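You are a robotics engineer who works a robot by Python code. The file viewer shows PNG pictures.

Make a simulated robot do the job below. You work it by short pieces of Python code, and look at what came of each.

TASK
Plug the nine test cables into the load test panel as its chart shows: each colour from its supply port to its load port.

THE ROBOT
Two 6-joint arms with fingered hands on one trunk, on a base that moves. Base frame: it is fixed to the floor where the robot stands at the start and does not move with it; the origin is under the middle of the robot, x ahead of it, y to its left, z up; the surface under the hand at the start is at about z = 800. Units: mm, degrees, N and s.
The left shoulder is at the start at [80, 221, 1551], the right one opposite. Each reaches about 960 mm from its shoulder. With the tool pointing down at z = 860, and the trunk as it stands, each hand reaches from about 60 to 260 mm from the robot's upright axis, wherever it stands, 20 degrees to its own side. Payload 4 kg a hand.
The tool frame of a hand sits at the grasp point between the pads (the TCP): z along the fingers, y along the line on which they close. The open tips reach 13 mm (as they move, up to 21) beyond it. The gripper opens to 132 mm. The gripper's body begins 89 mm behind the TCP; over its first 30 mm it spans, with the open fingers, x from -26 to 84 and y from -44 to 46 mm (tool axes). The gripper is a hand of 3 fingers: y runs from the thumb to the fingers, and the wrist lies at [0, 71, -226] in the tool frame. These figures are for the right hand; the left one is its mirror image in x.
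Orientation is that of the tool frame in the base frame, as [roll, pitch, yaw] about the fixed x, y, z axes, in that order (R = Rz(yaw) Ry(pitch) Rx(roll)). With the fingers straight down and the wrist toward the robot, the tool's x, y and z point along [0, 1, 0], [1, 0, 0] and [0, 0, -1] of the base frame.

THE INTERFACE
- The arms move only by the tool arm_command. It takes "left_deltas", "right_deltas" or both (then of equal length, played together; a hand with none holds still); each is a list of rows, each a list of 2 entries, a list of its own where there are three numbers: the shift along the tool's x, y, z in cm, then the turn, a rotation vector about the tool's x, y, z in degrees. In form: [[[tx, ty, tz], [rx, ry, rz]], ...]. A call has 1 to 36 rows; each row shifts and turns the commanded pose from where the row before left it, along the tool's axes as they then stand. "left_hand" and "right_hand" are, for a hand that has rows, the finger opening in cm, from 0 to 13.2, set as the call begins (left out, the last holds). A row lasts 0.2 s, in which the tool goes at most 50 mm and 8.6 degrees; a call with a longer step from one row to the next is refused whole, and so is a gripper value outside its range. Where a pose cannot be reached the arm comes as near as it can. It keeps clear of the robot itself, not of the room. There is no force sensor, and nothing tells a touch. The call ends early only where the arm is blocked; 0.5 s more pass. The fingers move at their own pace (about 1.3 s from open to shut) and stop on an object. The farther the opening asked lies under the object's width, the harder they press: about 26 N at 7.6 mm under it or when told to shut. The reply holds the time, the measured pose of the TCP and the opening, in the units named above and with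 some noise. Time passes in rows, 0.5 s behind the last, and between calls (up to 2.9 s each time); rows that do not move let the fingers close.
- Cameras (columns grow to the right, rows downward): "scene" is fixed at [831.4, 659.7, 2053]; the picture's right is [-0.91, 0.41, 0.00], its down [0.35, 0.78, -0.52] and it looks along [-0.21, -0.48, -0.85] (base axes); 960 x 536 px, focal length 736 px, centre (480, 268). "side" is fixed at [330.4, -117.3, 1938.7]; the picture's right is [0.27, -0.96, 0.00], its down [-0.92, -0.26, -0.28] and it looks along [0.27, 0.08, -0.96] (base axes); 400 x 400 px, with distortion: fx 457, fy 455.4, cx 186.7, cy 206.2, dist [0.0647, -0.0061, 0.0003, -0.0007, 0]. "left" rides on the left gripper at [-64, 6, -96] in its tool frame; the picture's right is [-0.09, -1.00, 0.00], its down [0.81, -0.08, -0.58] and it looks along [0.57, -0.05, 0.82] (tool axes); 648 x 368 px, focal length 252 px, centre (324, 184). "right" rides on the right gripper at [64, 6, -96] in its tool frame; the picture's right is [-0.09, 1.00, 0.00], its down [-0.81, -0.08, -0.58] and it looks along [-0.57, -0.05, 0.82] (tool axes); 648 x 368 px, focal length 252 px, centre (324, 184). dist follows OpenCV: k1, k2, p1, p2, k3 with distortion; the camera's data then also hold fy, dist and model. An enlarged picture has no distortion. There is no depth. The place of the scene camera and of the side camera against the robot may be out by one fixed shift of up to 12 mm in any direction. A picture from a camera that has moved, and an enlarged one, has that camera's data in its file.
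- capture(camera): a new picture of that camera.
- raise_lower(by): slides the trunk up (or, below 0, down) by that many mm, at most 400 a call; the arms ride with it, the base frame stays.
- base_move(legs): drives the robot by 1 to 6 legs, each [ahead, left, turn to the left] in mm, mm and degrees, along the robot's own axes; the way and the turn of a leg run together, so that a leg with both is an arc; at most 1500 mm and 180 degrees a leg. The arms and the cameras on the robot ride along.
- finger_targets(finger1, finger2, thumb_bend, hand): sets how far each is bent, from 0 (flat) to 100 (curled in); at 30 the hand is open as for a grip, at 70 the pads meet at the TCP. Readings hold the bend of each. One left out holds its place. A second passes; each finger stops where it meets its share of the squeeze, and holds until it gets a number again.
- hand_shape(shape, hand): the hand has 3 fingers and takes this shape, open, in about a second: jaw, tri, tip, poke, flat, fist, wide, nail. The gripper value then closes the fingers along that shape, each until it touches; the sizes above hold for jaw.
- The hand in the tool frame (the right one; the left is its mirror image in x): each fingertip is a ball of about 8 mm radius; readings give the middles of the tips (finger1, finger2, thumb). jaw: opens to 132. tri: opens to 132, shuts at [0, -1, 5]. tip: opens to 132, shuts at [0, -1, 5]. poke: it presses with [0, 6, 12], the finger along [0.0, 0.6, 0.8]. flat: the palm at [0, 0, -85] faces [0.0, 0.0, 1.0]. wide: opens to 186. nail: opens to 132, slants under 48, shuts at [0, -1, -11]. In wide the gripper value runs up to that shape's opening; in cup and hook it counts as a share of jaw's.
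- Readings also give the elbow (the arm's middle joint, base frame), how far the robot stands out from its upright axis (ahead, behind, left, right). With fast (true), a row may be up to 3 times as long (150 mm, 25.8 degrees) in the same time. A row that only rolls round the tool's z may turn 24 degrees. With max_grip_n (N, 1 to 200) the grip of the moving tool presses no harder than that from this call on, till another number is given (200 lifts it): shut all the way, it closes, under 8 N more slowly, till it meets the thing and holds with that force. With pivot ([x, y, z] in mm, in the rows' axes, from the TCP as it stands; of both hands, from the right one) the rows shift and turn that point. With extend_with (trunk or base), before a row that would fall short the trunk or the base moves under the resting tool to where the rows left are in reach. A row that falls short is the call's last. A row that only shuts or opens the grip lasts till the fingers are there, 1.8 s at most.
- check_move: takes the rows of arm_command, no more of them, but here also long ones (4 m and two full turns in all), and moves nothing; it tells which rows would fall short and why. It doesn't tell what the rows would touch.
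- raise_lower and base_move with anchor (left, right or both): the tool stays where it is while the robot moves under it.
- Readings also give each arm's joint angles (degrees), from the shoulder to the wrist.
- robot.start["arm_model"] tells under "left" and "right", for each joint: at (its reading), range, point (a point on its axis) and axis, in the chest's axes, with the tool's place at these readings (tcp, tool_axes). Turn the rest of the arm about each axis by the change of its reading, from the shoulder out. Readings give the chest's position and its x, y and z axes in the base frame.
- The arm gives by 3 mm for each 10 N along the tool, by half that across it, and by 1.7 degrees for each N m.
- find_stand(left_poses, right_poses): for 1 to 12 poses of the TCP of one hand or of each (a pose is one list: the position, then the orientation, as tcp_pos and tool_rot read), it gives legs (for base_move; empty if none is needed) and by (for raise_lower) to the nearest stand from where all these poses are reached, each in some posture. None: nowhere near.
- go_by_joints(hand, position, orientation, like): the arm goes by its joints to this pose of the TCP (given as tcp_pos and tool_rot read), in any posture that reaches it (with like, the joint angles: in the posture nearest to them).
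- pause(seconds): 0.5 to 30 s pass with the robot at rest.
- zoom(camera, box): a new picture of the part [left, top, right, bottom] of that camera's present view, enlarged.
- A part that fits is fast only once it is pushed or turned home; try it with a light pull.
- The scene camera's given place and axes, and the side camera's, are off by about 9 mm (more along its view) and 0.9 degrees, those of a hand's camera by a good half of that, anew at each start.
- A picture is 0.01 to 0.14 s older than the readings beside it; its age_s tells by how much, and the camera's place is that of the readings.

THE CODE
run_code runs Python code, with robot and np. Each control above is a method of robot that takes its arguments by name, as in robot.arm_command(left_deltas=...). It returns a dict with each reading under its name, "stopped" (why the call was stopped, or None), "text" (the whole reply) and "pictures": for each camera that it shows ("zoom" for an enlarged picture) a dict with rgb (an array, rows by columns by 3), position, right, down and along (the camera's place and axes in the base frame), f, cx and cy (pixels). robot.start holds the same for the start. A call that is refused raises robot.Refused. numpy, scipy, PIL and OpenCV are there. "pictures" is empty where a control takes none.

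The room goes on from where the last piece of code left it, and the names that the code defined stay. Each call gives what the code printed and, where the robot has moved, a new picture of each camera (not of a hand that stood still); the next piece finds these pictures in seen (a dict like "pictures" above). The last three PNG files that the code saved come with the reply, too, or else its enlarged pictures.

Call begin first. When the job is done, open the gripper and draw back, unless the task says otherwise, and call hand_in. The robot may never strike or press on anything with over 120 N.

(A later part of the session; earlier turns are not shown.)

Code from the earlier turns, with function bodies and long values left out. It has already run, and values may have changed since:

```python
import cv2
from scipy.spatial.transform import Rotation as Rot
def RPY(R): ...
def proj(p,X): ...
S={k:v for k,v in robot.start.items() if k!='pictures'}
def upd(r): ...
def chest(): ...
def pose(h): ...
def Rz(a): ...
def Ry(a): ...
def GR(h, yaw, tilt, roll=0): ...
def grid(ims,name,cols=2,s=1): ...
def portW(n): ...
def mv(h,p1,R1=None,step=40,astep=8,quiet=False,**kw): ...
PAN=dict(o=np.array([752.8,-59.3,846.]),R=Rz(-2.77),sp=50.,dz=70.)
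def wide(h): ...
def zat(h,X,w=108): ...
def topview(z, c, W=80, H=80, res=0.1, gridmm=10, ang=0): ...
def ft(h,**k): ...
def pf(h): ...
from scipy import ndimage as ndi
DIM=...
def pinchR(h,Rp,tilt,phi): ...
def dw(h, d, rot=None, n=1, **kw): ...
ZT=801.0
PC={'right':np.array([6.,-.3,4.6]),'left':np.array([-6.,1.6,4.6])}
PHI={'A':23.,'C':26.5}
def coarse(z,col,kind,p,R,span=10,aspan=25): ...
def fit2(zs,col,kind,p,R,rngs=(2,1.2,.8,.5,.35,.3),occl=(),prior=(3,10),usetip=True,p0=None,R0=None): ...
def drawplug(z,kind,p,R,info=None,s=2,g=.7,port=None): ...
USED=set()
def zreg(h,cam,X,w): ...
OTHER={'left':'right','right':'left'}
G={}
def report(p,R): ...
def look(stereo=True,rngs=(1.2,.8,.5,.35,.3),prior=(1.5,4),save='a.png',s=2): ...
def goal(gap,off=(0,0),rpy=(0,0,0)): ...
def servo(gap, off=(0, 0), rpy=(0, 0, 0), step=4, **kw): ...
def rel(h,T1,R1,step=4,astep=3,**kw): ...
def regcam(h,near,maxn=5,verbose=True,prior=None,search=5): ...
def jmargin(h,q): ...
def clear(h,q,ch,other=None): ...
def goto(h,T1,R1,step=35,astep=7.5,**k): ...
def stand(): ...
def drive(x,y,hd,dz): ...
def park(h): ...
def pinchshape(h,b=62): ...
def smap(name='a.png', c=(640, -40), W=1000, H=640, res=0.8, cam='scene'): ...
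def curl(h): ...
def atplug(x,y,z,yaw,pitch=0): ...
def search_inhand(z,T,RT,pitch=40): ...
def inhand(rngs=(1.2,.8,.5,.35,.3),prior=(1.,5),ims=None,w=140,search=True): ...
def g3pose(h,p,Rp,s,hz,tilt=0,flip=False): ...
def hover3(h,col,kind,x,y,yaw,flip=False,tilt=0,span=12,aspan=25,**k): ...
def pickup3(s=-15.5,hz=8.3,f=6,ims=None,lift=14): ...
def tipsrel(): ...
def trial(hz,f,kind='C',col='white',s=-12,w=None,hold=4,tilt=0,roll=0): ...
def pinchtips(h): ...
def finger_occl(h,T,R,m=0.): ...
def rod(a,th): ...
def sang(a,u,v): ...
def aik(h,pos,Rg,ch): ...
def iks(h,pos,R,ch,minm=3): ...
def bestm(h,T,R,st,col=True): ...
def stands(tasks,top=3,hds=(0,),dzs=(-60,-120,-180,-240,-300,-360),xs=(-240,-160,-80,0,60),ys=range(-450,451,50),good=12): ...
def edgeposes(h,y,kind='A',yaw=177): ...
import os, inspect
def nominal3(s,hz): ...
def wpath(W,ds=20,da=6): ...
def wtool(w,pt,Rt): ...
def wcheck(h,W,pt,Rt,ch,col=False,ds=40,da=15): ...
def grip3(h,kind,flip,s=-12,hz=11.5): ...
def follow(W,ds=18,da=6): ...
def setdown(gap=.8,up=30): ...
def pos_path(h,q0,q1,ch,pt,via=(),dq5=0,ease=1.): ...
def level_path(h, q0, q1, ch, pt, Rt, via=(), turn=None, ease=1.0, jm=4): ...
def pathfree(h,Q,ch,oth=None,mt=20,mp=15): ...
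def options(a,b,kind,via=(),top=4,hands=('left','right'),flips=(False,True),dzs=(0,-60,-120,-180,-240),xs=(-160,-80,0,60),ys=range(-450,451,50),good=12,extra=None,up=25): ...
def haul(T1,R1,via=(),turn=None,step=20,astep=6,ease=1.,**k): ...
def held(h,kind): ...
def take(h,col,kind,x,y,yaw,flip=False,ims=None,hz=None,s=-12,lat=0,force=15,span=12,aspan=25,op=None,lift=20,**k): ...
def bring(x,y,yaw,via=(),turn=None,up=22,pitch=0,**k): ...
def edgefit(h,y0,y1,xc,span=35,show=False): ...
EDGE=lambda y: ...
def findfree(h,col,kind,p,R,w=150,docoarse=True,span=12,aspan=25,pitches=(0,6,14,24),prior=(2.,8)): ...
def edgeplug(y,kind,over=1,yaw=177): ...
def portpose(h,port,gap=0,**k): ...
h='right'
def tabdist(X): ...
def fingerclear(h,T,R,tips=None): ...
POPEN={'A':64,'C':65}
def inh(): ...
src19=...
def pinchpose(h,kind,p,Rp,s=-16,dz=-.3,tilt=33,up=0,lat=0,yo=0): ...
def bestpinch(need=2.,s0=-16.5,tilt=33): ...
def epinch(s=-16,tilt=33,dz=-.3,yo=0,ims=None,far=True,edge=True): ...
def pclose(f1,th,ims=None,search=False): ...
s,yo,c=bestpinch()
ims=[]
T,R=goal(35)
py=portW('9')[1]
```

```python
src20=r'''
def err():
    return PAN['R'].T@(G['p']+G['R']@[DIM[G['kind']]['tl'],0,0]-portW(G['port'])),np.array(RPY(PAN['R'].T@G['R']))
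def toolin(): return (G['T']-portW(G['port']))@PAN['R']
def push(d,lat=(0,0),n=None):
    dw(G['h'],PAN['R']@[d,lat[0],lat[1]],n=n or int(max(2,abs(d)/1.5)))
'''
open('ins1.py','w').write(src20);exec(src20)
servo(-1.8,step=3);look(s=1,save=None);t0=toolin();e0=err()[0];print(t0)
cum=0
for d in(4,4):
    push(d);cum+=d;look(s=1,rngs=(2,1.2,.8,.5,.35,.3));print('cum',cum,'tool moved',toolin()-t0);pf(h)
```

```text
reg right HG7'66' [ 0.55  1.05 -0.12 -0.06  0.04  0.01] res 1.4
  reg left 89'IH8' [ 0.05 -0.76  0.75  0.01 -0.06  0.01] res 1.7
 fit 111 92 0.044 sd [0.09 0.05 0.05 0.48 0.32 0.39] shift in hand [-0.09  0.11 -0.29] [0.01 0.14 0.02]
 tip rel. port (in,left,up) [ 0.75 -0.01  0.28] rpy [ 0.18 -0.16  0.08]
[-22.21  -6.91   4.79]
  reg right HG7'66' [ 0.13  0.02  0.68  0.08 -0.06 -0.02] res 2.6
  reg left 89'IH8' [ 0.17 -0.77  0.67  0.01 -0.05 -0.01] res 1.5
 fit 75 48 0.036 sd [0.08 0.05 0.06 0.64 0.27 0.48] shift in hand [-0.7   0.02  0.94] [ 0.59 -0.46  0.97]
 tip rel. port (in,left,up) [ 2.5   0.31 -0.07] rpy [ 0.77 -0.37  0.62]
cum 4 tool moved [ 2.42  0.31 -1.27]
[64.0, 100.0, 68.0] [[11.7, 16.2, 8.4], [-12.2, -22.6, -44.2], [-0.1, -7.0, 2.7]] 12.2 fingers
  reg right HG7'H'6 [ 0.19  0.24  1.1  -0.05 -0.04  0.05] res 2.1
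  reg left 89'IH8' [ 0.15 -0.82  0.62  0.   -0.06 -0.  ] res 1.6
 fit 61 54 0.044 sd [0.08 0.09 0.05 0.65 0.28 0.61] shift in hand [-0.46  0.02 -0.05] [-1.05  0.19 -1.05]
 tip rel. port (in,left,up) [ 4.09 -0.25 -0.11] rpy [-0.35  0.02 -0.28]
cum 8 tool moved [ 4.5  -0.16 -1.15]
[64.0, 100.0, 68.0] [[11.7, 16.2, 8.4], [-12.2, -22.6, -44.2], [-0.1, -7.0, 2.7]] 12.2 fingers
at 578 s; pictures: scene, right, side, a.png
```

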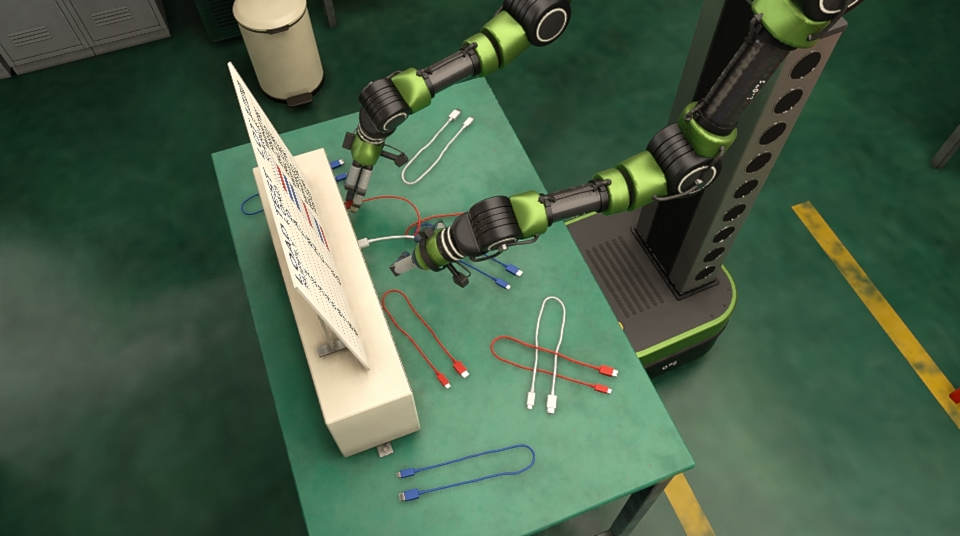

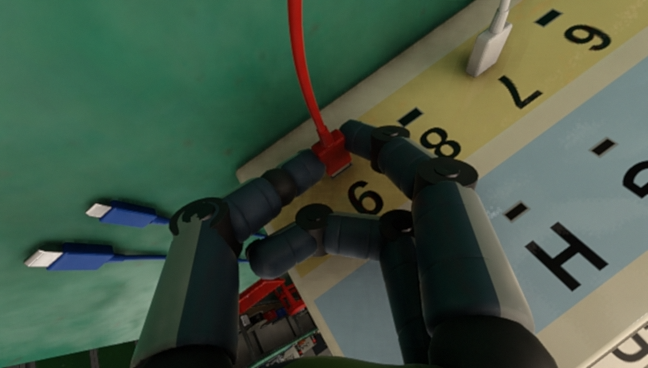

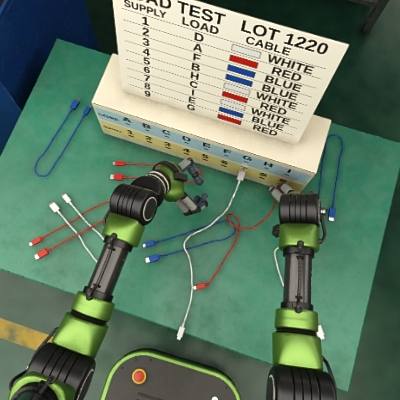

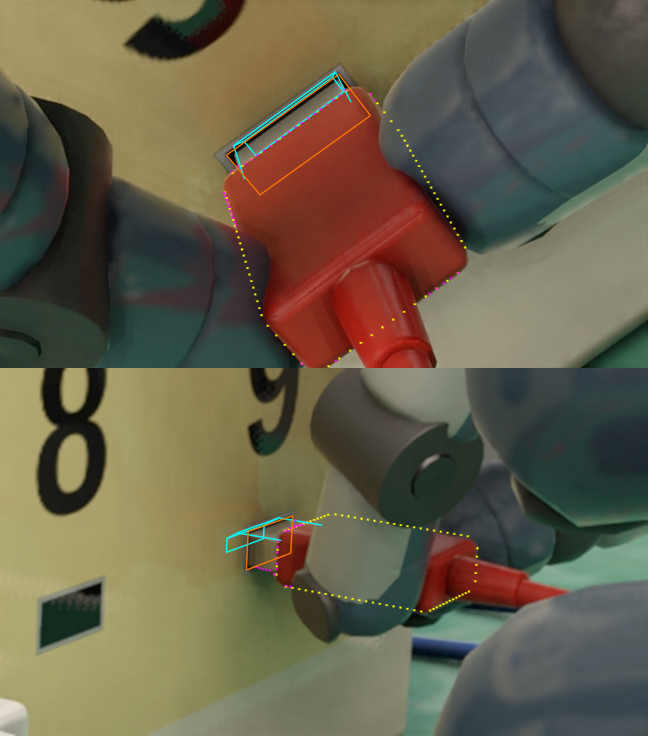

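```python
for d in(3.5,3):
    push(d);cum+=d;look(s=1,rngs=(2,1.2,.8,.5,.35,.3));print('cum',cum,'tool moved',toolin()-t0);pf(h)
```

```text
reg right HG7'66' [ 0.32  0.36  0.54 -0.03  0.02 -0.  ] res 1.5
  reg left 8H8'GH' [-0.23 -0.14 -0.21  0.08  0.06 -0.04] res 1.3
 fit 56 50 0.039 sd [0.08 0.08 0.06 0.68 0.28 0.55] shift in hand [-0.44  0.09  0.45] [ 0.28 -1.56  0.31]
 tip rel. port (in,left,up) [ 5.26 -0.28  0.03] rpy [-0.33 -1.43  0.28]
cum 11.5 tool moved [ 6.15 -0.4  -1.63]
[64.0, 100.0, 68.0] [[11.7, 16.2, 8.4], [-12.2, -22.6, -44.2], [0.6, -8.0, 0.6]] 12.1 fingers
  reg right 8HG7'6' [ 0.01  0.67 -0.24  0.01 -0.02 -0.04] res 1.1
  reg left 8IH8'G [ 0.48  0.16  0.39  0.08 -0.05 -0.02] res 0.8
 fit 45 44 0.034 sd [0.32 0.09 0.15 0.61 0.36 0.58] shift in hand [-0.11  0.03 -0.06] [-0.05  1.15 -0.21]
 tip rel. port (in,left,up) [ 8.97 -0.24  0.11] rpy [-0.34 -0.45 -0.02]
cum 14.5 tool moved [ 9.94 -0.33 -1.38]
[64.0, 100.0, 68.0] [[11.7, 16.2, 8.4], [-12.2, -22.6, -44.2], [0.6, -8.0, 0.6]] 12.1 fingers
at 580 s; pictures: scene, right, side, a.png
```

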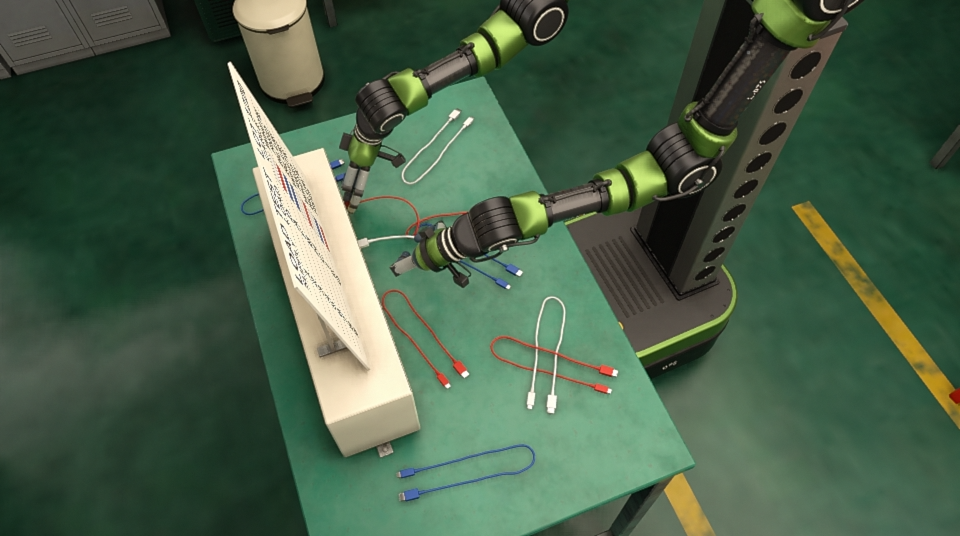

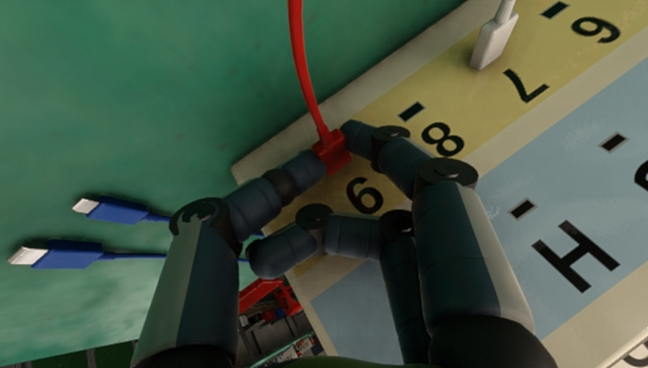

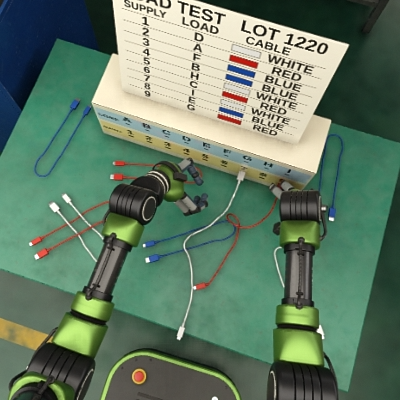

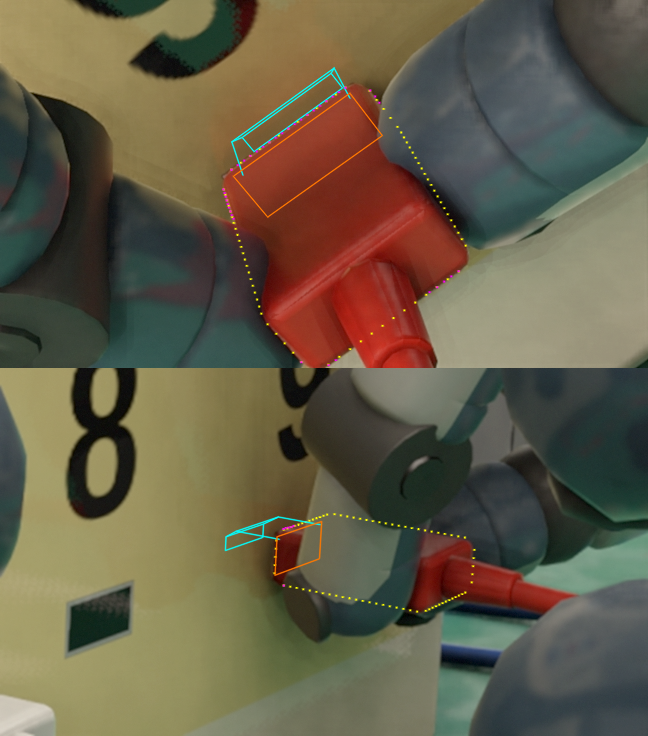

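```python
push(2.5);cum+=2.5;look(s=1,save=None);print('cum',cum,'tool moved',toolin()-t0)
over=cum-(toolin()-t0)[0];print(over)
push(-(over-.5),n=3);USED.add('9')
src21=r'''
def check(h=None,stereo=True,save='a.png'):
    h=h or G['h'];near=portW(G['port']);p,R=G['p'],G['R'];zs=[];oc=[]
    for k in([h,OTHER[h]] if stereo else [h]):
        cam=regcam(k,near,verbose=False);z=zreg(k,cam,p+R@[-10,0,0],108 if k==h else 72);zs.append(z)
    p,R,inf=fit2(zs,G['col'],G['kind'],p,R,rngs=(1.2,.8,.5,.35,.3),occl=finger_occl(h,*zs[0]['T']),prior=(1.5,4),usetip=False)
    G.update(p=p,R=R);print(' free fit',inf['n'],inf['inl'],inf['rms']);report(p,R)
    ims=[drawplug(z,G['kind'],p,R,None,s=1) for z in zs]
    if save: grid(ims,save,2)
    return ims
def letgo():
    h=G['h'];ft(h,finger1=62,thumb_bend=62);dw(h,PAN['R']@[-12,0,22],n=4)
'''
open('ins2.py','w').write(src21);exec(src21)
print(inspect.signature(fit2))
letgo();check()
```

```text
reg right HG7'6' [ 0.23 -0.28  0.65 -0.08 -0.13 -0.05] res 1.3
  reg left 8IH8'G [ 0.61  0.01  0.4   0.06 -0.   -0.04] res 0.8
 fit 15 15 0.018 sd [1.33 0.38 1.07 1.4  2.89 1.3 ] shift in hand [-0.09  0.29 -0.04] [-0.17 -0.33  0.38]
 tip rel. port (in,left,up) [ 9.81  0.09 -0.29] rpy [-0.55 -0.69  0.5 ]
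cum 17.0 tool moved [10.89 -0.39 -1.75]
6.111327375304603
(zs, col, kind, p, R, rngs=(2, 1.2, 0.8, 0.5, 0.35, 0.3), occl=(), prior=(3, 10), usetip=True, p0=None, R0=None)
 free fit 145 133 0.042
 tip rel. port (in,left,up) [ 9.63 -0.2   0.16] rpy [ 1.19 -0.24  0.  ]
at 584 s; pictures: scene, right, side, a.png
```

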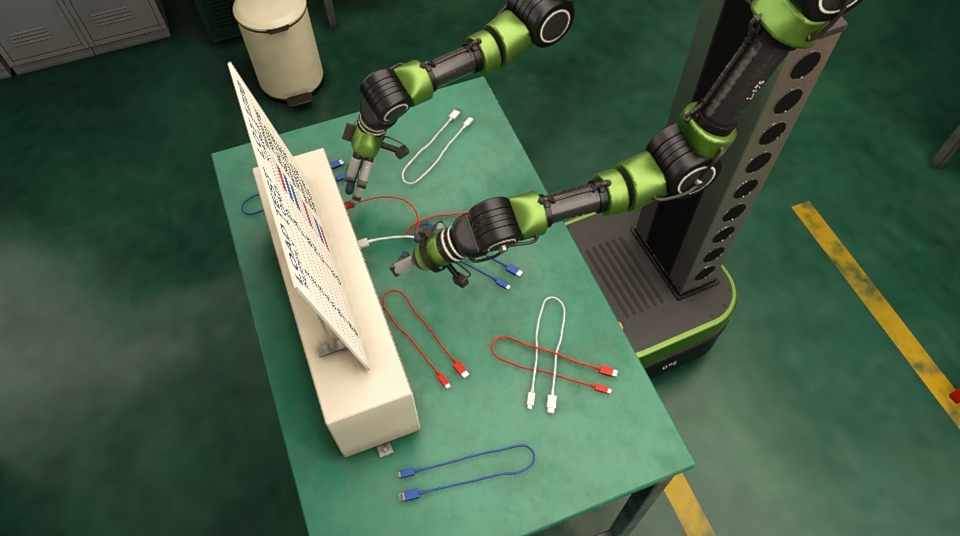

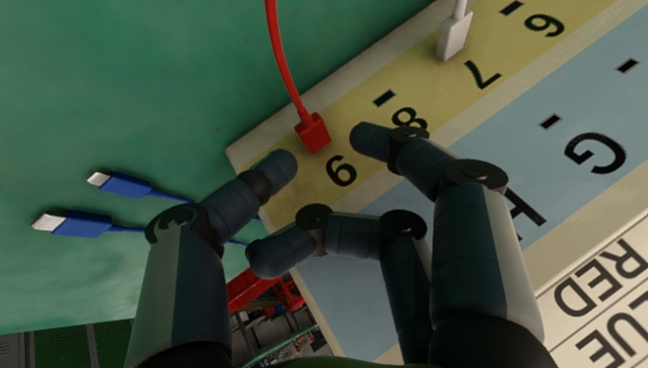

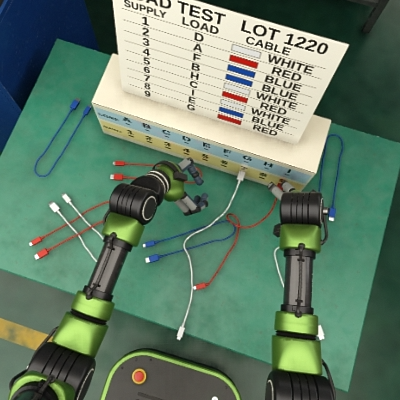

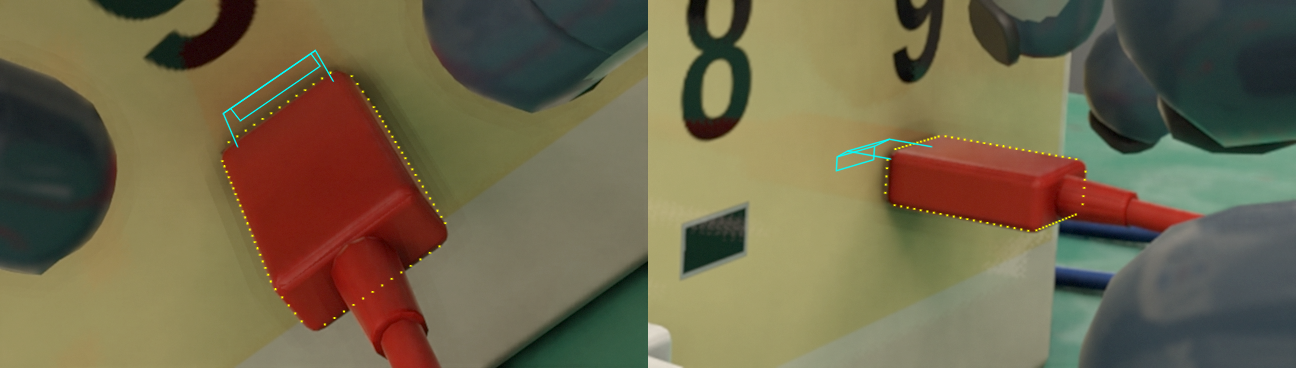

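```python
dw('right',PAN['R']@[-40,0,50],n=3);park('right');park('left');smap()
def planbig(a,port,ys,yaws,hands=('left','right'),top=3):
    for y,yw in zip(ys,yaws):
        def ex(h):
            p,Rp=edgeplug(y,'A',8,yw);Rp=Rp@Ry(16);p=p-[0,0,10];T,R=pinchpose(h,'A',p,Rp)
            return [(T,R),(T+[0,0,50],R),portpose(h,port),portpose(h,port,50)]
        b=(EDGE(y)-32,y,yw+360*round((a[2]-yw)/360))
        print(y,yw,'all:',options(a,b,'A',extra=ex,hands=hands,top=top),'\n   pick only:',options(a,b,'A',hands=hands,top=top))
planbig((414,-442,210),'5',(-440,-400),(200,195))
planbig((701,-409,180),'8',(-440,-300),(187,167))
```

```text
-440 200 all: [('left', False, (0, -450, 0, -120), 5, 0), ('left', False, (0, -250, 0, -120), 3, 0)] 
   pick only: [('right', True, (2, -152, 0, -120), 27, 0), ('left', False, (-80, -250, 0, -120), 14, 0), ('left', False, (0, -350, 0, -120), 14, 0)]
-400 195 all: [('left', False, (0, -450, 0, -120), 17, 0), ('left', False, (0, -450, 0, -180), 12, 0)] 
   pick only: [('right', True, (2, -152, 0, -120), 25, 0), ('left', False, (-80, -250, 0, -120), 15, 0), ('left', False, (-80, -200, 0, -120), 11, 0)]
-440 187 all: [] 
   pick only: [('right', False, (0, -350, 0, -240), 12, 0), ('right', False, (0, -400, 0, -240), 7, 0)]
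-300 167 all: [('right', False, (60, -100, 0, -180), 12, 0), ('right', False, (60, -150, 0, -180), 10, 0)] 
   pick only: [('right', False, (60, -150, 0, -180), 13, 0), ('right', False, (60, -100, 0, -180), 13, 0)]
at 592 s; pictures: scene, right, left, side, a.png
```

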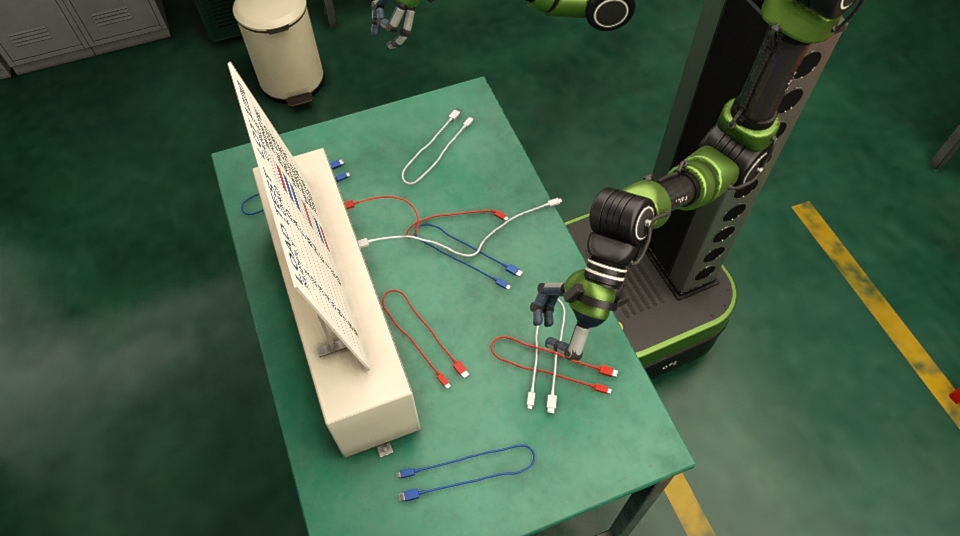

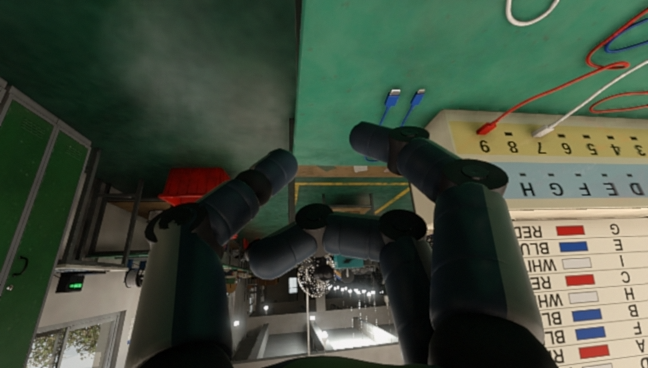

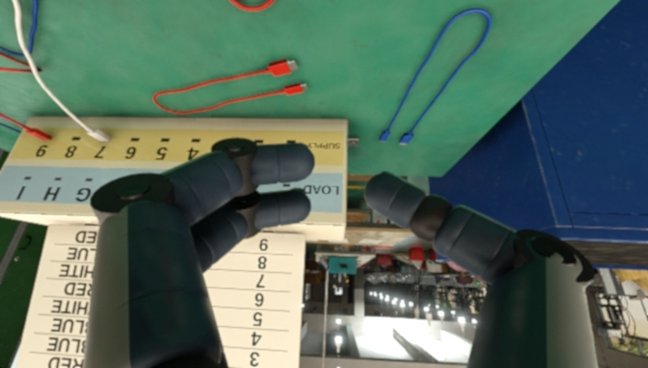

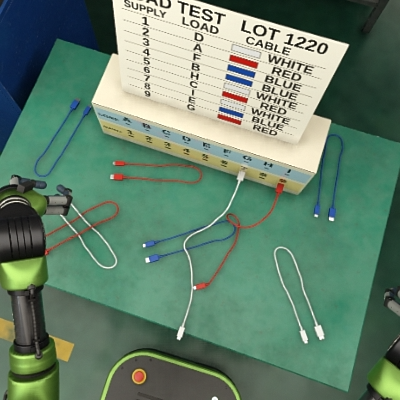

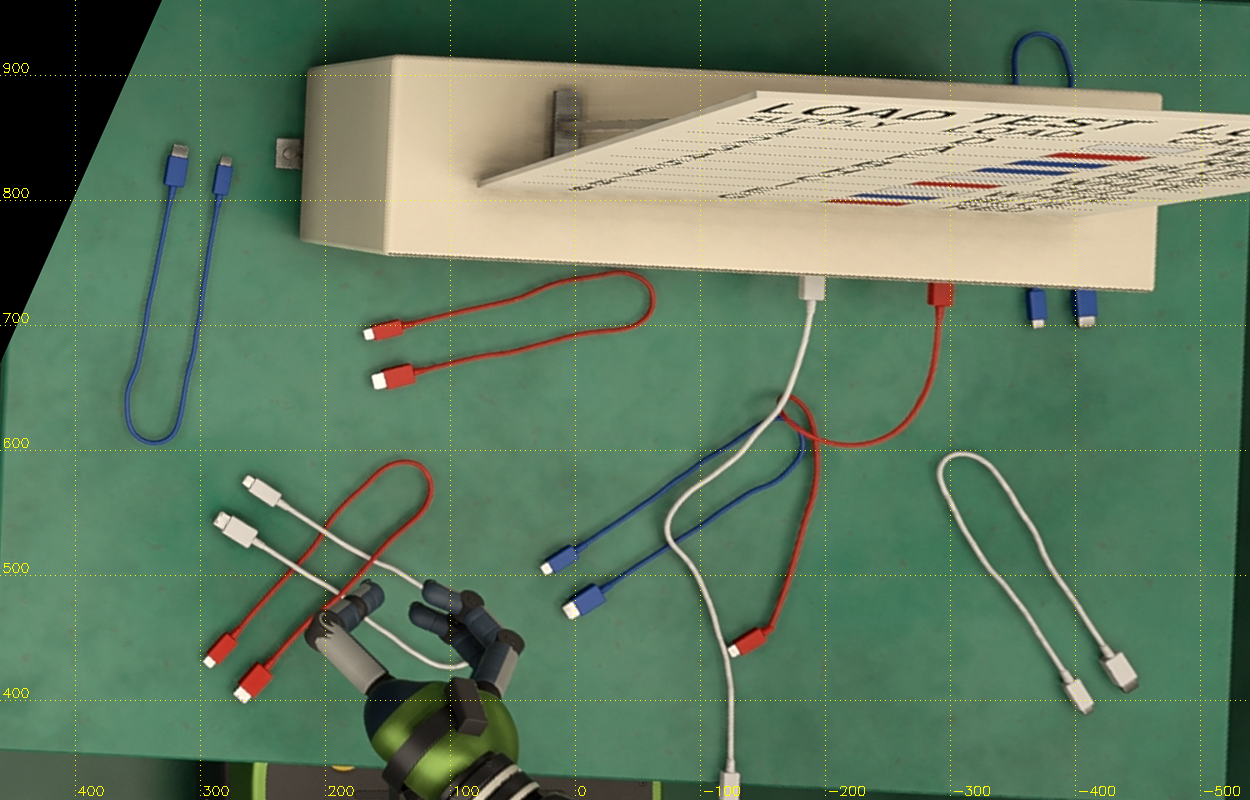

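```python
src22=r'''
def regposes(h,y,yw,kind,over=8):
    p,Rp=edgeplug(y,kind,over,yw);Rp=Rp@Ry(16);p=p-[0,0,10];T,R=pinchpose(h,kind,p,Rp)
    return [(T,R),(T+[0,0,50],R)]
def plan1(a,kind,ys,yaws,hands,port=None,top=3,turn=None,**k):
    for y,yw in zip(ys,yaws):
        b=(EDGE(y)-32,y,yw+360*round(((a[2] if turn is None else a[2]+turn)-yw)/360))
        print(y,b[2],options(a,b,kind,extra=lambda h:regposes(h,y,yw,kind)+([portpose(h,port),portpose(h,port,50)] if port else []),hands=hands,top=top,**k))
'''
open('move8.py','w').write(src22);exec(src22)
plan1((414,-442,210),'A',(-420,-380),(197,192),('right',),ys=None) if 0 else None
plan1((414,-442,210),'A',(-420,-380),(197,192),('right',))
w=wide('right');grid([topview(w,[700,-480,ZT],W=200,H=500,res=.8)],'a.png',1)
P=[]
for x in np.arange(600,900,10.):
    ys=np.arange(-490,-590,-.25);X=np.c_[np.full(len(ys),x),ys,np.full(len(ys),ZT)];uv=(proj(w,X)-.5).astype(np.float32)
    g=cv2.remap(w['rgb'].astype(np.float32),uv[None,:,0],uv[None,:,1],cv2.INTER_LINEAR)[0][:,1];P.append((x,ys[ndi.gaussian_filter1d(g,3,order=1).argmin()]))
print(P)
```

```text
-420 197 [('right', False, (0, -250, 0, 0), 14, 0), ('right', False, (-80, -200, 0, 0), 13, 0), ('right', True, (0, -150, 0, 0), 14, 0)]
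-380 192 [('right', False, (0, -250, 0, 0), 14, 0), ('right', False, (-80, -200, 0, 0), 13, 0), ('right', True, (0, -150, 0, -60), 12, 0)]
[(np.float64(600.0), np.float64(-538.5)), (np.float64(610.0), np.float64(-539.0)), (np.float64(620.0), np.float64(-539.75)), (np.float64(630.0), np.float64(-540.0)), (np.float64(640.0), np.float64(-540.0)), (np.float64(650.0), np.float64(-540.5)), (np.float64(660.0), np.float64(-540.75)), (np.float64(670.0), np.float64(-541.0)), (np.float64(680.0), np.float64(-540.25)), (np.float64(690.0), np.float64(-540.25)), (np.float64(700.0), np.float64(-542.5)), (np.float64(710.0), np.float64(-544.0)), (np.float64(720.0), np.float64(-543.25)), (np.float64(730.0), np.float64(-544.25)), (np.float64(740.0), np.float64(-544.75)), (np.float64(750.0), np.float64(-545.25)), (np.float64(760.0), np.float64(-545.75)), (np.float64(770.0), np.float64(-546.25)), (np.float64(780.0), np.float64(-546.5)), (np.float64(790.0), np.float64(-547.0)), (np.float64(800.0), np.float64(-548.0)), (np.float64(810.0), np.float64(-548.5)), (np.float64(820.0), np.float64(-549.0)), (np.float64(830.0), np.float64(-549.25)), (np.float64(840.0), np.float64(-549.5)), (np.float64(850.0), np.float64(-549.5)), (np.float64(860.0), np.float64(-550.0)), (np.float64(870.0), np.float64(-551.25)), (np.float64(880.0), np.float64(-551.75)), (np.float64(890.0), np.float64(-551.75))]
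at 592 s; pictures: a.png
```

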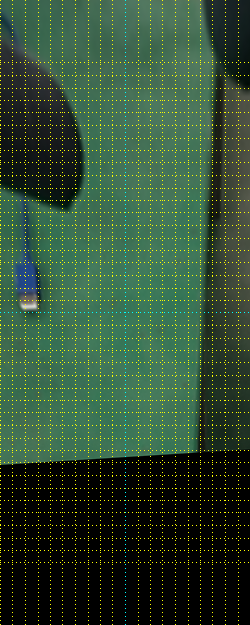

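```python
src23=r'''
def toedge(y,yaw,over=9,via=None,turn=None,ims=None,**k):
    h,kind=G['h'],G['kind'];ims=[] if ims is None else ims;d=Rz(yaw)@[1,0,0];H=DIM[kind]['H']/2
    p=np.array([EDGE(y)-over,y,0])+d*24
    bring(*(p+d*8)[:2],yaw,up=8,via=via if via is not None else [np.r_[(p-d*70)[:2],828]],turn=turn,**k)
    mv(h,*atplug(p[0],p[1],ZT+H+3,yaw),step=6,quiet=True);setdown(gap=.3,up=26)
    ims.append(findfree(h,G['col'],kind,G['p'],G['R'],pitches=(4,11,18,25),span=16,aspan=27));print(' best pinch',bestpinch());return ims
def bestpinch(need=2.,s0=-16.5,tilt=33,h=None):
    h=h or G['h'];kind=G['kind'];sg=1 if h=='right' else -1;b=POPEN[kind];y=23-(b-62)*1.85
    tips=np.array([[12*sg,y,6],[0,0,-44],[0,-y,3.8]]);best=None
    for yo in range(-14,17,2):
        for s in np.arange(s0,-13.4,1):
            c=fingerclear(h,*pinchpose(h,kind,G['p'],G['R'],s=s,tilt=tilt,yo=yo*sg),tips).min();sc=min(c,need)*10-abs(yo)*.4-(s-s0)*1.2
            if best is None or sc>best[0]: best=(sc,float(s),yo*sg,round(float(c),1))
    return best[1:]
'''
open('move9.py','w').write(src23);exec(src23)
drive(0,-250,0,0)
ims=take('right','white','A',424,-436,210)
toedge(-435,197,ims=ims)
grid(ims,'a.png',2)
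```

```text
stand [  -0.6 -250.4    0.    -2.7]
 plug [ 415.2  -437.    805.22] [  -0.49    6.01 -148.12] score 0.91 143 108 0.032 low 0.2
 plug [ 415.04 -436.95  805.35] [  -0.88    3.72 -147.79] score 0.00 138 105 0.03 low 0.3
 hz 13.6 width 7.8 -> 6.6
 width 6.2
 plug [ 275.1  -427.15  803.93] [   6.44    4.86 -152.92] 34 18 0.026 rear: beyond edge 19.5, above table 5.0 sd [0.57 0.06 0.65 2.68 3.44 0.56]
 best pinch (-16.5, 0, 10.8)
at 624 s; pictures: scene, right, left, side, a.png
```

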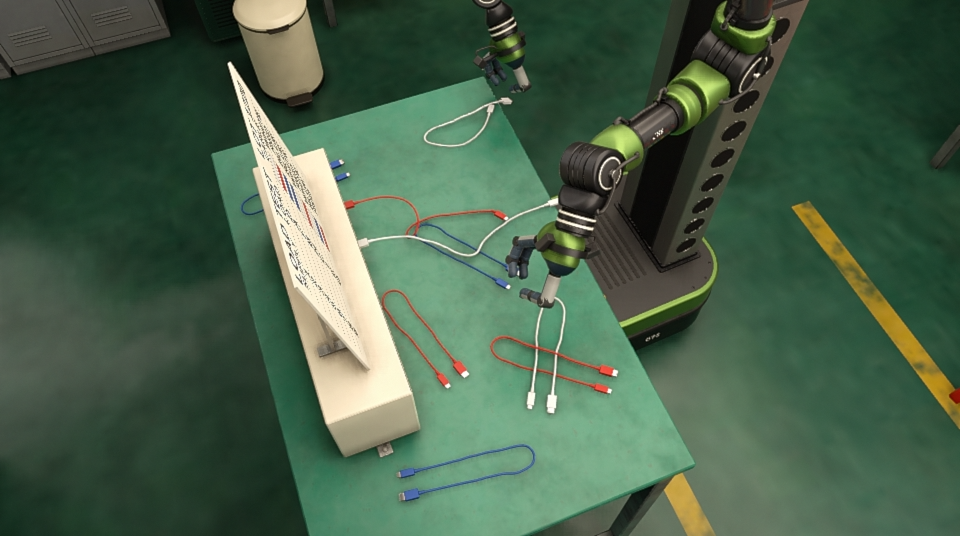

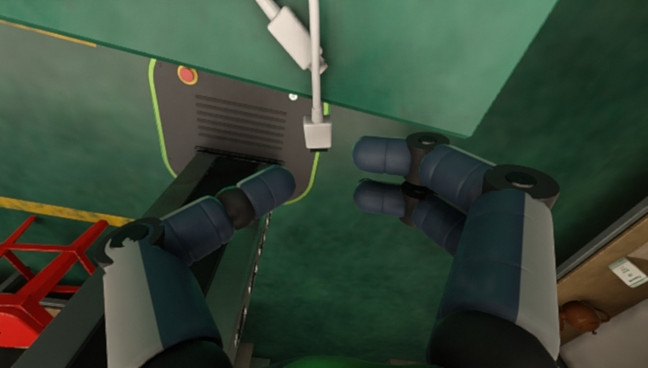

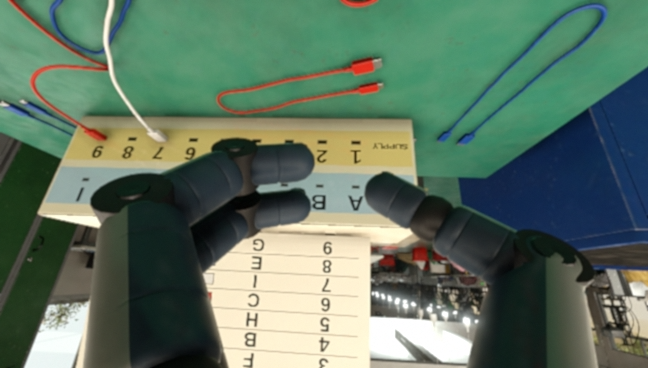

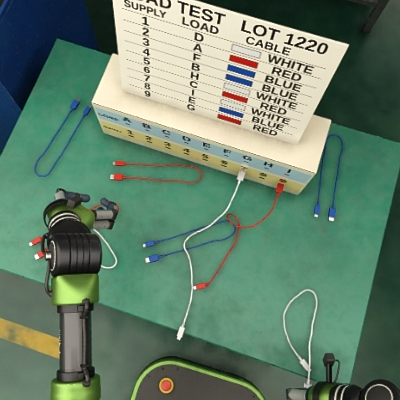

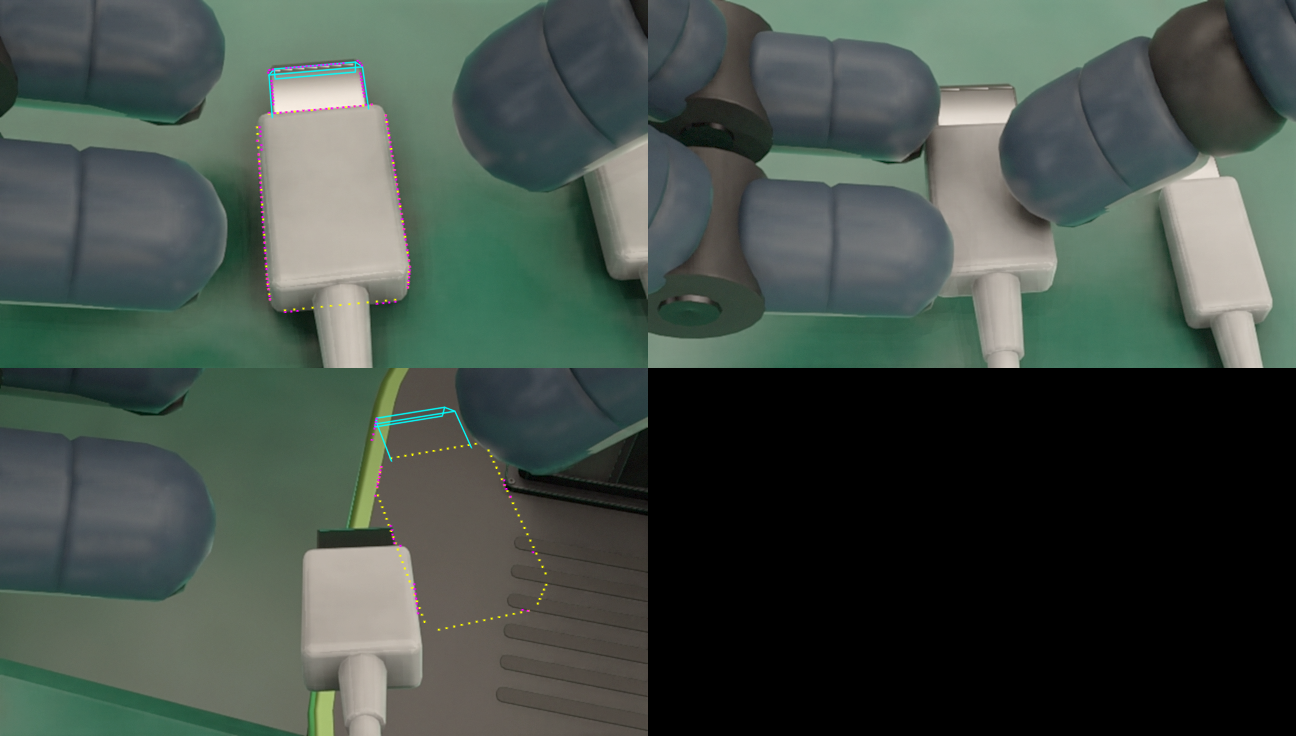

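```python
src24=r'''
WTH=[62]
def colscore(rgb,col):
    a=rgb.astype(np.float32)+4;R,G,B=a[...,0],a[...,1],a[...,2]
    if col=='red': return (R-G)/(R+G)-0.3
    if col=='blue': return np.minimum((B-G)/(B+G)-0.19,(B-R)/(B+R)-0.24)
    mx=a.max(-1)
    return np.minimum(np.minimum((R-G)/(R+G)+0.035,0.2-(R-B)/(R+B))*3,(mx-WTH[0])/150)
def autow(z):
    WTH[0]=62;a=cv2.GaussianBlur(z['rgb'],(0,0),2)[60:-60,200:-200];m=colscore(a,'white')>0
    if m.sum()<500: return
    v=a.max(-1)[m].astype(float)+4;top=np.percentile(v,92);full=cv2.GaussianBlur(z['rgb'],(0,0),2);mm=colscore(full,'white')>0;vv=full.max(-1)[mm]+4.;low=vv[vv<.7*top]
    if len(low)>12000: WTH[0]=min(.7*top,max(62,np.percentile(low,90)+10))
_zat0=globals().get('_zat0',zat)
def findfree(h,col,kind,p,R,w=150,docoarse=True,span=12,aspan=25,pitches=(0,6,14,24),prior=(2.,8)):
    z=zat(h,p+R@[-10,0,0],w);oc=finger_occl(h,*z['T'],m=1);C=[(p,R)];autow(z)
    if docoarse:
        C=[];yaw=RPY(R)[2]
        for pt in pitches:
            Rp=Rz(yaw)@Ry(pt);rear=p+R@[-24,0,0];rear[2]=ZT+DIM[kind]['H']/2-pt*.06-max(0,pt-12)*.35
            sc,p1,R1=coarse(z,col,kind,rear+Rp@[24,0,0],Rp,span,aspan);C.append((p1,R1))
    best=None
    for p1,R1 in C:
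        p2,R2,inf=fit2([z],col,kind,p1,R1,rngs=(2,1.2,.8,.5,.35,.3),occl=oc,prior=prior)
        if best is None or inf['inl']>best[2]['inl']: best=(p2,R2,inf)
    p,R,inf=best;rear=p+R@[-24,0,0];WTH[0]=62
    print(' plug',p,RPY(R),inf['n'],inf['inl'],inf['rms'],'rear: beyond edge %.1f, above table %.1f'%(tabdist([rear[0],rear[1],ZT])[0],rear[2]-ZT))
    G.update(h=h,col=col,kind=kind,p=p,R=R,T=z['T'][0],RT=z['T'][1],z=z,inf=inf)
    return drawplug(z,kind,p,R,inf,s=1)
def inhand(rngs=(1.2,.8,.5,.35,.3),prior=(1.,5),ims=None,w=140,search=True):
    h=G['h'];T,RT=pose(h);z=zat(h,T+RT@(G['pt']+G['Rt']@[-10,0,0]),w);T,RT=z['T'];best=None
    if T[0]<450: autow(z)
    for pt,Rt in [(G['pt'],G['Rt'])]+([search_inhand(z,T,RT)] if search else []):
        p,R,inf=fit2([z],G['col'],G['kind'],T+RT@pt,RT@Rt,rngs=rngs,occl=finger_occl(h,T,RT),prior=prior)
        if best is None or inf['inl']>best[2]['inl']: best=(p,R,inf)
    p,R,inf=best;pt,Rt=RT.T@(p-T),RT.T@R;WTH[0]=62
    print(' fit',inf['n'],inf['inl'],inf['rms'],'shift in hand',G['Rt'].T@(pt-G['pt']),Rot.from_matrix(G['Rt'].T@Rt).as_rotvec(degrees=True),'hand tilt %.0f'%np.degrees(np.arcsin(Rt[2,0])))
    G.update(pt=pt,Rt=Rt,p=p,R=R,T=T,RT=RT,inf=inf);tipsrel()
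    if ims is not None: ims.append(drawplug(z,G['kind'],p,R,inf,s=1))
REDGE=lambda x:-538.3-.048*(x-600)
LEDGE=lambda x:463-.048*(x-600)
def tabdist(X):
    X=np.atleast_2d(np.array(X,float));a=np.maximum(EDGE(X[:,1])-X[:,0],0);b=np.maximum(X[:,2]-ZT,0);c=np.maximum(np.maximum(REDGE(X[:,0])-X[:,1],X[:,1]-LEDGE(X[:,0])),0);return np.sqrt(a*a+b*b+c*c)
'''
open('move10.py','w').write(src24);exec(src24)
im=findfree('right','white','A',np.array([283,-442,800.]),Rz(195)@Ry(12),pitches=(4,11,18,25),span=16,aspan=27);print(bestpinch())
grid([im],'a.png',1)
```

```text
plug [ 284.78 -435.49  787.33] [  -2.31   30.93 -167.91] 130 112 0.041 rear: beyond edge 10.2, above table -1.3
(-16.5, 0, 4.3)
at 624 s; pictures: a.png
```

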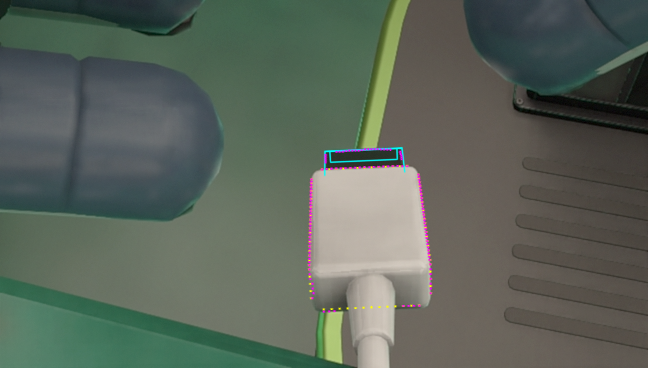

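```python
src25=r'''
def topinch(h):
    b=POPEN[G['kind']]
    if S[h+'_shape']!='fingers' or S[h+'_bend'][1]<96:
        dw(h,[0,0,30],n=2);pinchshape(h,62);curl(h)
    ft(h,finger1=b,thumb_bend=b)
def regrip(f1,th,ims=None,out=None,**k):
    h=G['h'];ims=[] if ims is None else ims;topinch(h);s,yo,c=bestpinch()
    epinch(s=s,yo=yo,ims=ims,**k);pclose(f1,th,ims,search=True)
    out=np.array([-1,0,0.]) if out is None else np.array(out,float)
    dw(h,out*3+[0,0,14],n=3);dw(h,-out*3+[0,0,30],n=3);inhand(ims=ims);pf(h);return ims
'''
open('move11.py','w').write(src25);exec(src25)
ims=regrip(70,69)
G['port']='5';print(stands([(h,*goal(40)),(h,*goal(-9)),('left',np.array([660,portW('5')[1]+180,885.]),GR('left',-70,42))]))
grid(ims,'a.png',2)
```

```text
plug [ 284.75 -435.6   787.32] [  -3.13   30.48 -168.88] 93 73 0.025 rear: beyond edge 10.1, above table -1.5
 finger clearance [ 4.21 10.93]
 plug [ 284.41 -434.96  787.77] [  -2.11   28.4  -167.69] 94 87 0.036 rear: beyond edge 10.1, above table -1.8
 err [-0.43 -1.32 -0.93]
 plug [ 284.46 -435.19  787.6 ] [  -2.78   30.62 -169.07] 94 84 0.035 rear: beyond edge 10.4, above table -1.2
 err [-0.51  1.02  0.63]
 tips in plug frame [-14.35  17.71  -1.15] [-17.03 -21.25  -1.  ] [64.0, 100.0, 65.0]
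[65.0, 100.0, 69.0] [[11.8, 14.1, 7.7], [-10.8, -21.1, -44.3], [-0.6, -10.1, 3.4]] 12.3 fingers
 fit 62 59 0.036 shift in hand [-0.29 -1.48 -0.64] [-8.16  2.78 -5.29] hand tilt 37
 tips in plug frame [-14.3   14.04  -0.74] [-13.71 -13.48  -1.19] [65.0, 100.0, 69.0]
 fit 79 65 0.042 shift in hand [-0.27  0.39  2.04] [-5.12 -3.56 -3.83] hand tilt 33
 tips in plug frame [-14.99  14.39  -0.35] [-12.38 -13.92  -3.28] [64.0, 100.0, 69.0]
[64.0, 100.0, 69.0] [[12.3, 15.6, 7.9], [-10.8, -21.1, -44.3], [-0.8, -9.4, 3.4]] 12.3 fingers
[((0, 0, 0, -120), 15), ((0, -50, 0, -180), 13), ((0, -100, 0, -240), 12)]
at 636 s; pictures: scene, right, side, a.png
```

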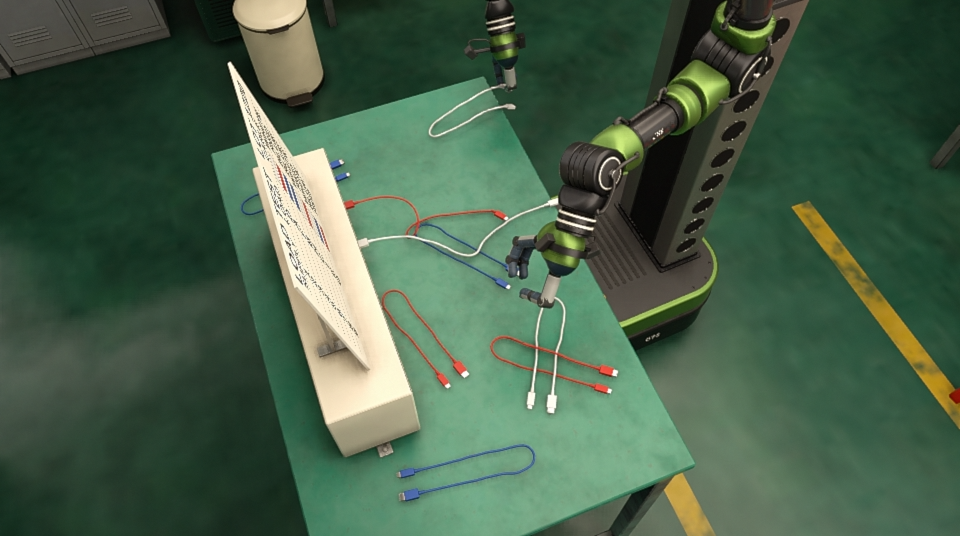

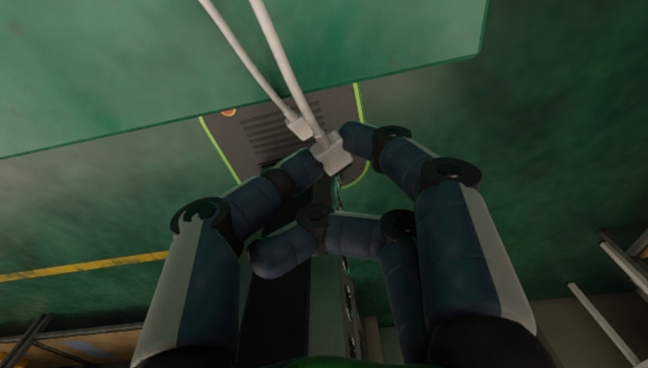

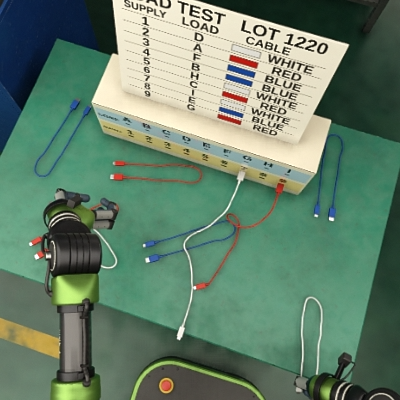

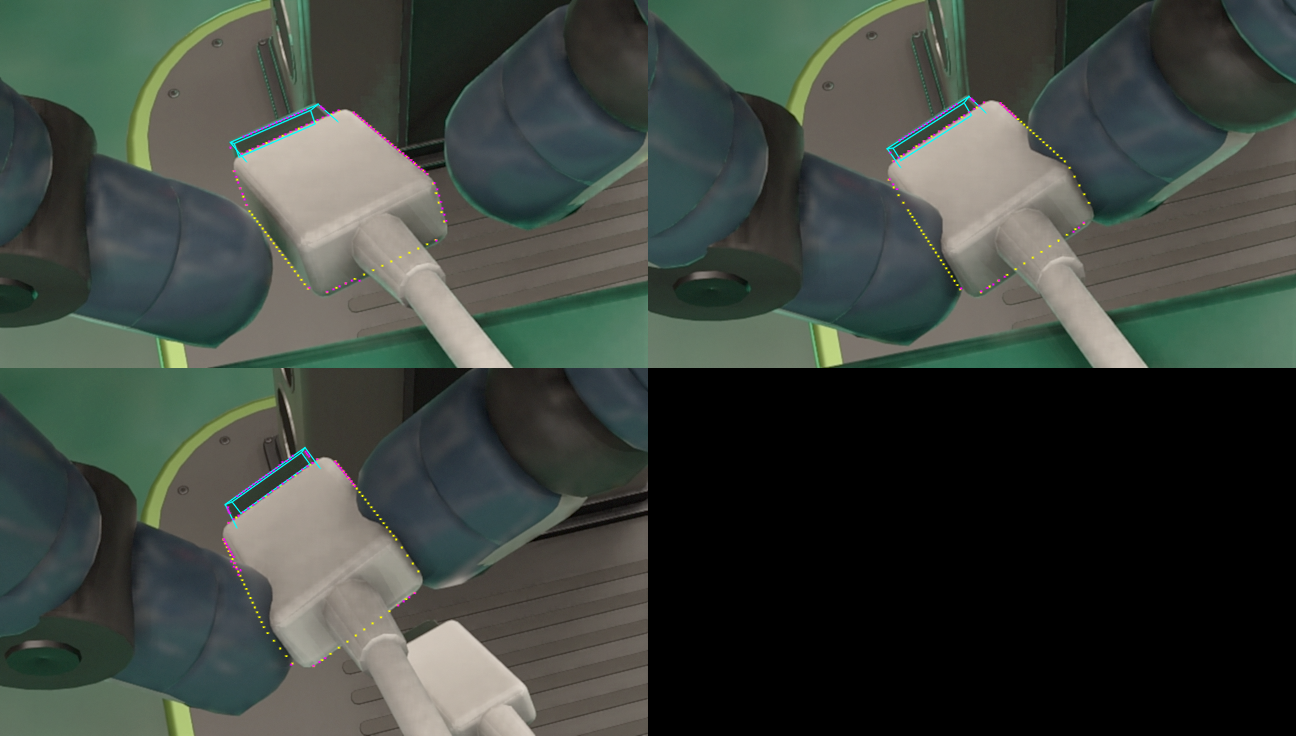

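```python
src26=r'''
def plugyaw(): T,R=pose(G['h']);return RPY(R@G['Rt'])[2]
def campos(port,h,dy=180,z=None):
    o=OTHER[h];sg=1 if o=='left' else -1;X=portW(port)
    return o,np.array([X[0]-90+sg*8,X[1]+sg*dy,z or X[2]+42]),GR(o,-70*sg-3,42)
def toport(st,via=(),up=45,turn=None):
    h=G['h'];s0=stand();sg=1 if h=='right' else -1
    if turn is None: turn=sg*((sg*(-2.8-plugyaw()))%360)
    if np.abs(np.array(st)-s0).max()>12:
        for gap in(80,130,180,230,280):
            T,R=goal(gap);T=T+[s0[0]-st[0],s0[1]-st[1],up]
            if min(bestm(h,T,R,tuple(s0)),bestm(h,T,R,(s0[0],s0[1],0,st[3])))>6: break
        else: raise RuntimeError('no middle pose')
        haul(T,R,via=via,turn=turn);via=();turn=0;drive(*st)
    T,R=goal(40);haul(T+[0,0,4],R,via=via,turn=turn);inhand(search=True);pf(h)
def align(gap=6,cam=True,**k):
    h=G['h']
    if cam: goto(*campos(G['port'],h,**k))
    look(save=None,rngs=(2,1.2,.8,.5,.35,.3));servo(gap+6,step=7);look(save=None);servo(gap,step=3);look(s=1)
'''
open('ins3.py','w').write(src26);exec(src26)
toport((0,0,0,-130),via=[(340,-435,880)])
align()
```

```text
stand [  -1.6   -1.5   -0.2 -127.8]
 fit 71 64 0.033 shift in hand [ 1.21  0.43 -0.57] [0.85 0.49 1.2 ] hand tilt 34
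 tips in plug frame [-15.36  14.9    0.21] [-14.57 -13.23  -1.03] [64.0, 100.0, 69.0]
[64.0, 100.0, 69.0] [[12.0, 16.4, 8.1], [-10.8, -21.1, -44.3], [-0.5, -8.1, 2.0]] 12.3 fingers
  reg right 5F3C3' [ 0.26  0.05 -0.07 -0.03 -0.03 -0.  ] res 1.0
  reg left 545'ED [ 0.26  0.13  0.63  0.03 -0.07  0.02] res 1.3
 fit 140 123 0.043 sd [0.05 0.04 0.03 0.31 0.3  0.24] shift in hand [ 1.4   0.05 -0.67] [ 0.18 -0.35 -0.1 ]
 tip rel. port (in,left,up) [-36.36  -0.47   3.61] rpy [1.14 0.21 0.86]
  reg right 5F3C3' [ 0.63  0.43  0.32  0.01 -0.02 -0.09] res 1.3
  reg left 545'ED [ 0.26  0.09  0.71  0.02 -0.05  0.02] res 1.4
 fit 149 114 0.049 sd [0.05 0.04 0.03 0.34 0.21 0.25] shift in hand [-0.09 -0.02  0.24] [0.15 0.15 0.17]
 tip rel. port (in,left,up) [-12.73   0.95  -0.25] rpy [-0.08 -0.04  0.58]
  reg right DF3C3' [ 0.16  0.44  0.47 -0.07 -0.01 -0.07] res 1.3
  reg left 545'ED [ 0.19  0.11  0.62  0.03 -0.08  0.04] res 1.4
 fit 144 111 0.047 sd [0.06 0.05 0.04 0.39 0.24 0.27] shift in hand [ 0.21  0.03 -0.18] [-0.07 -0.11 -0.08]
 tip rel. port (in,left,up) [-5.52  0.08 -0.41] rpy [-0.2  -0.12 -0.06]
at 657 s; pictures: scene, right, left, side, a.png
```

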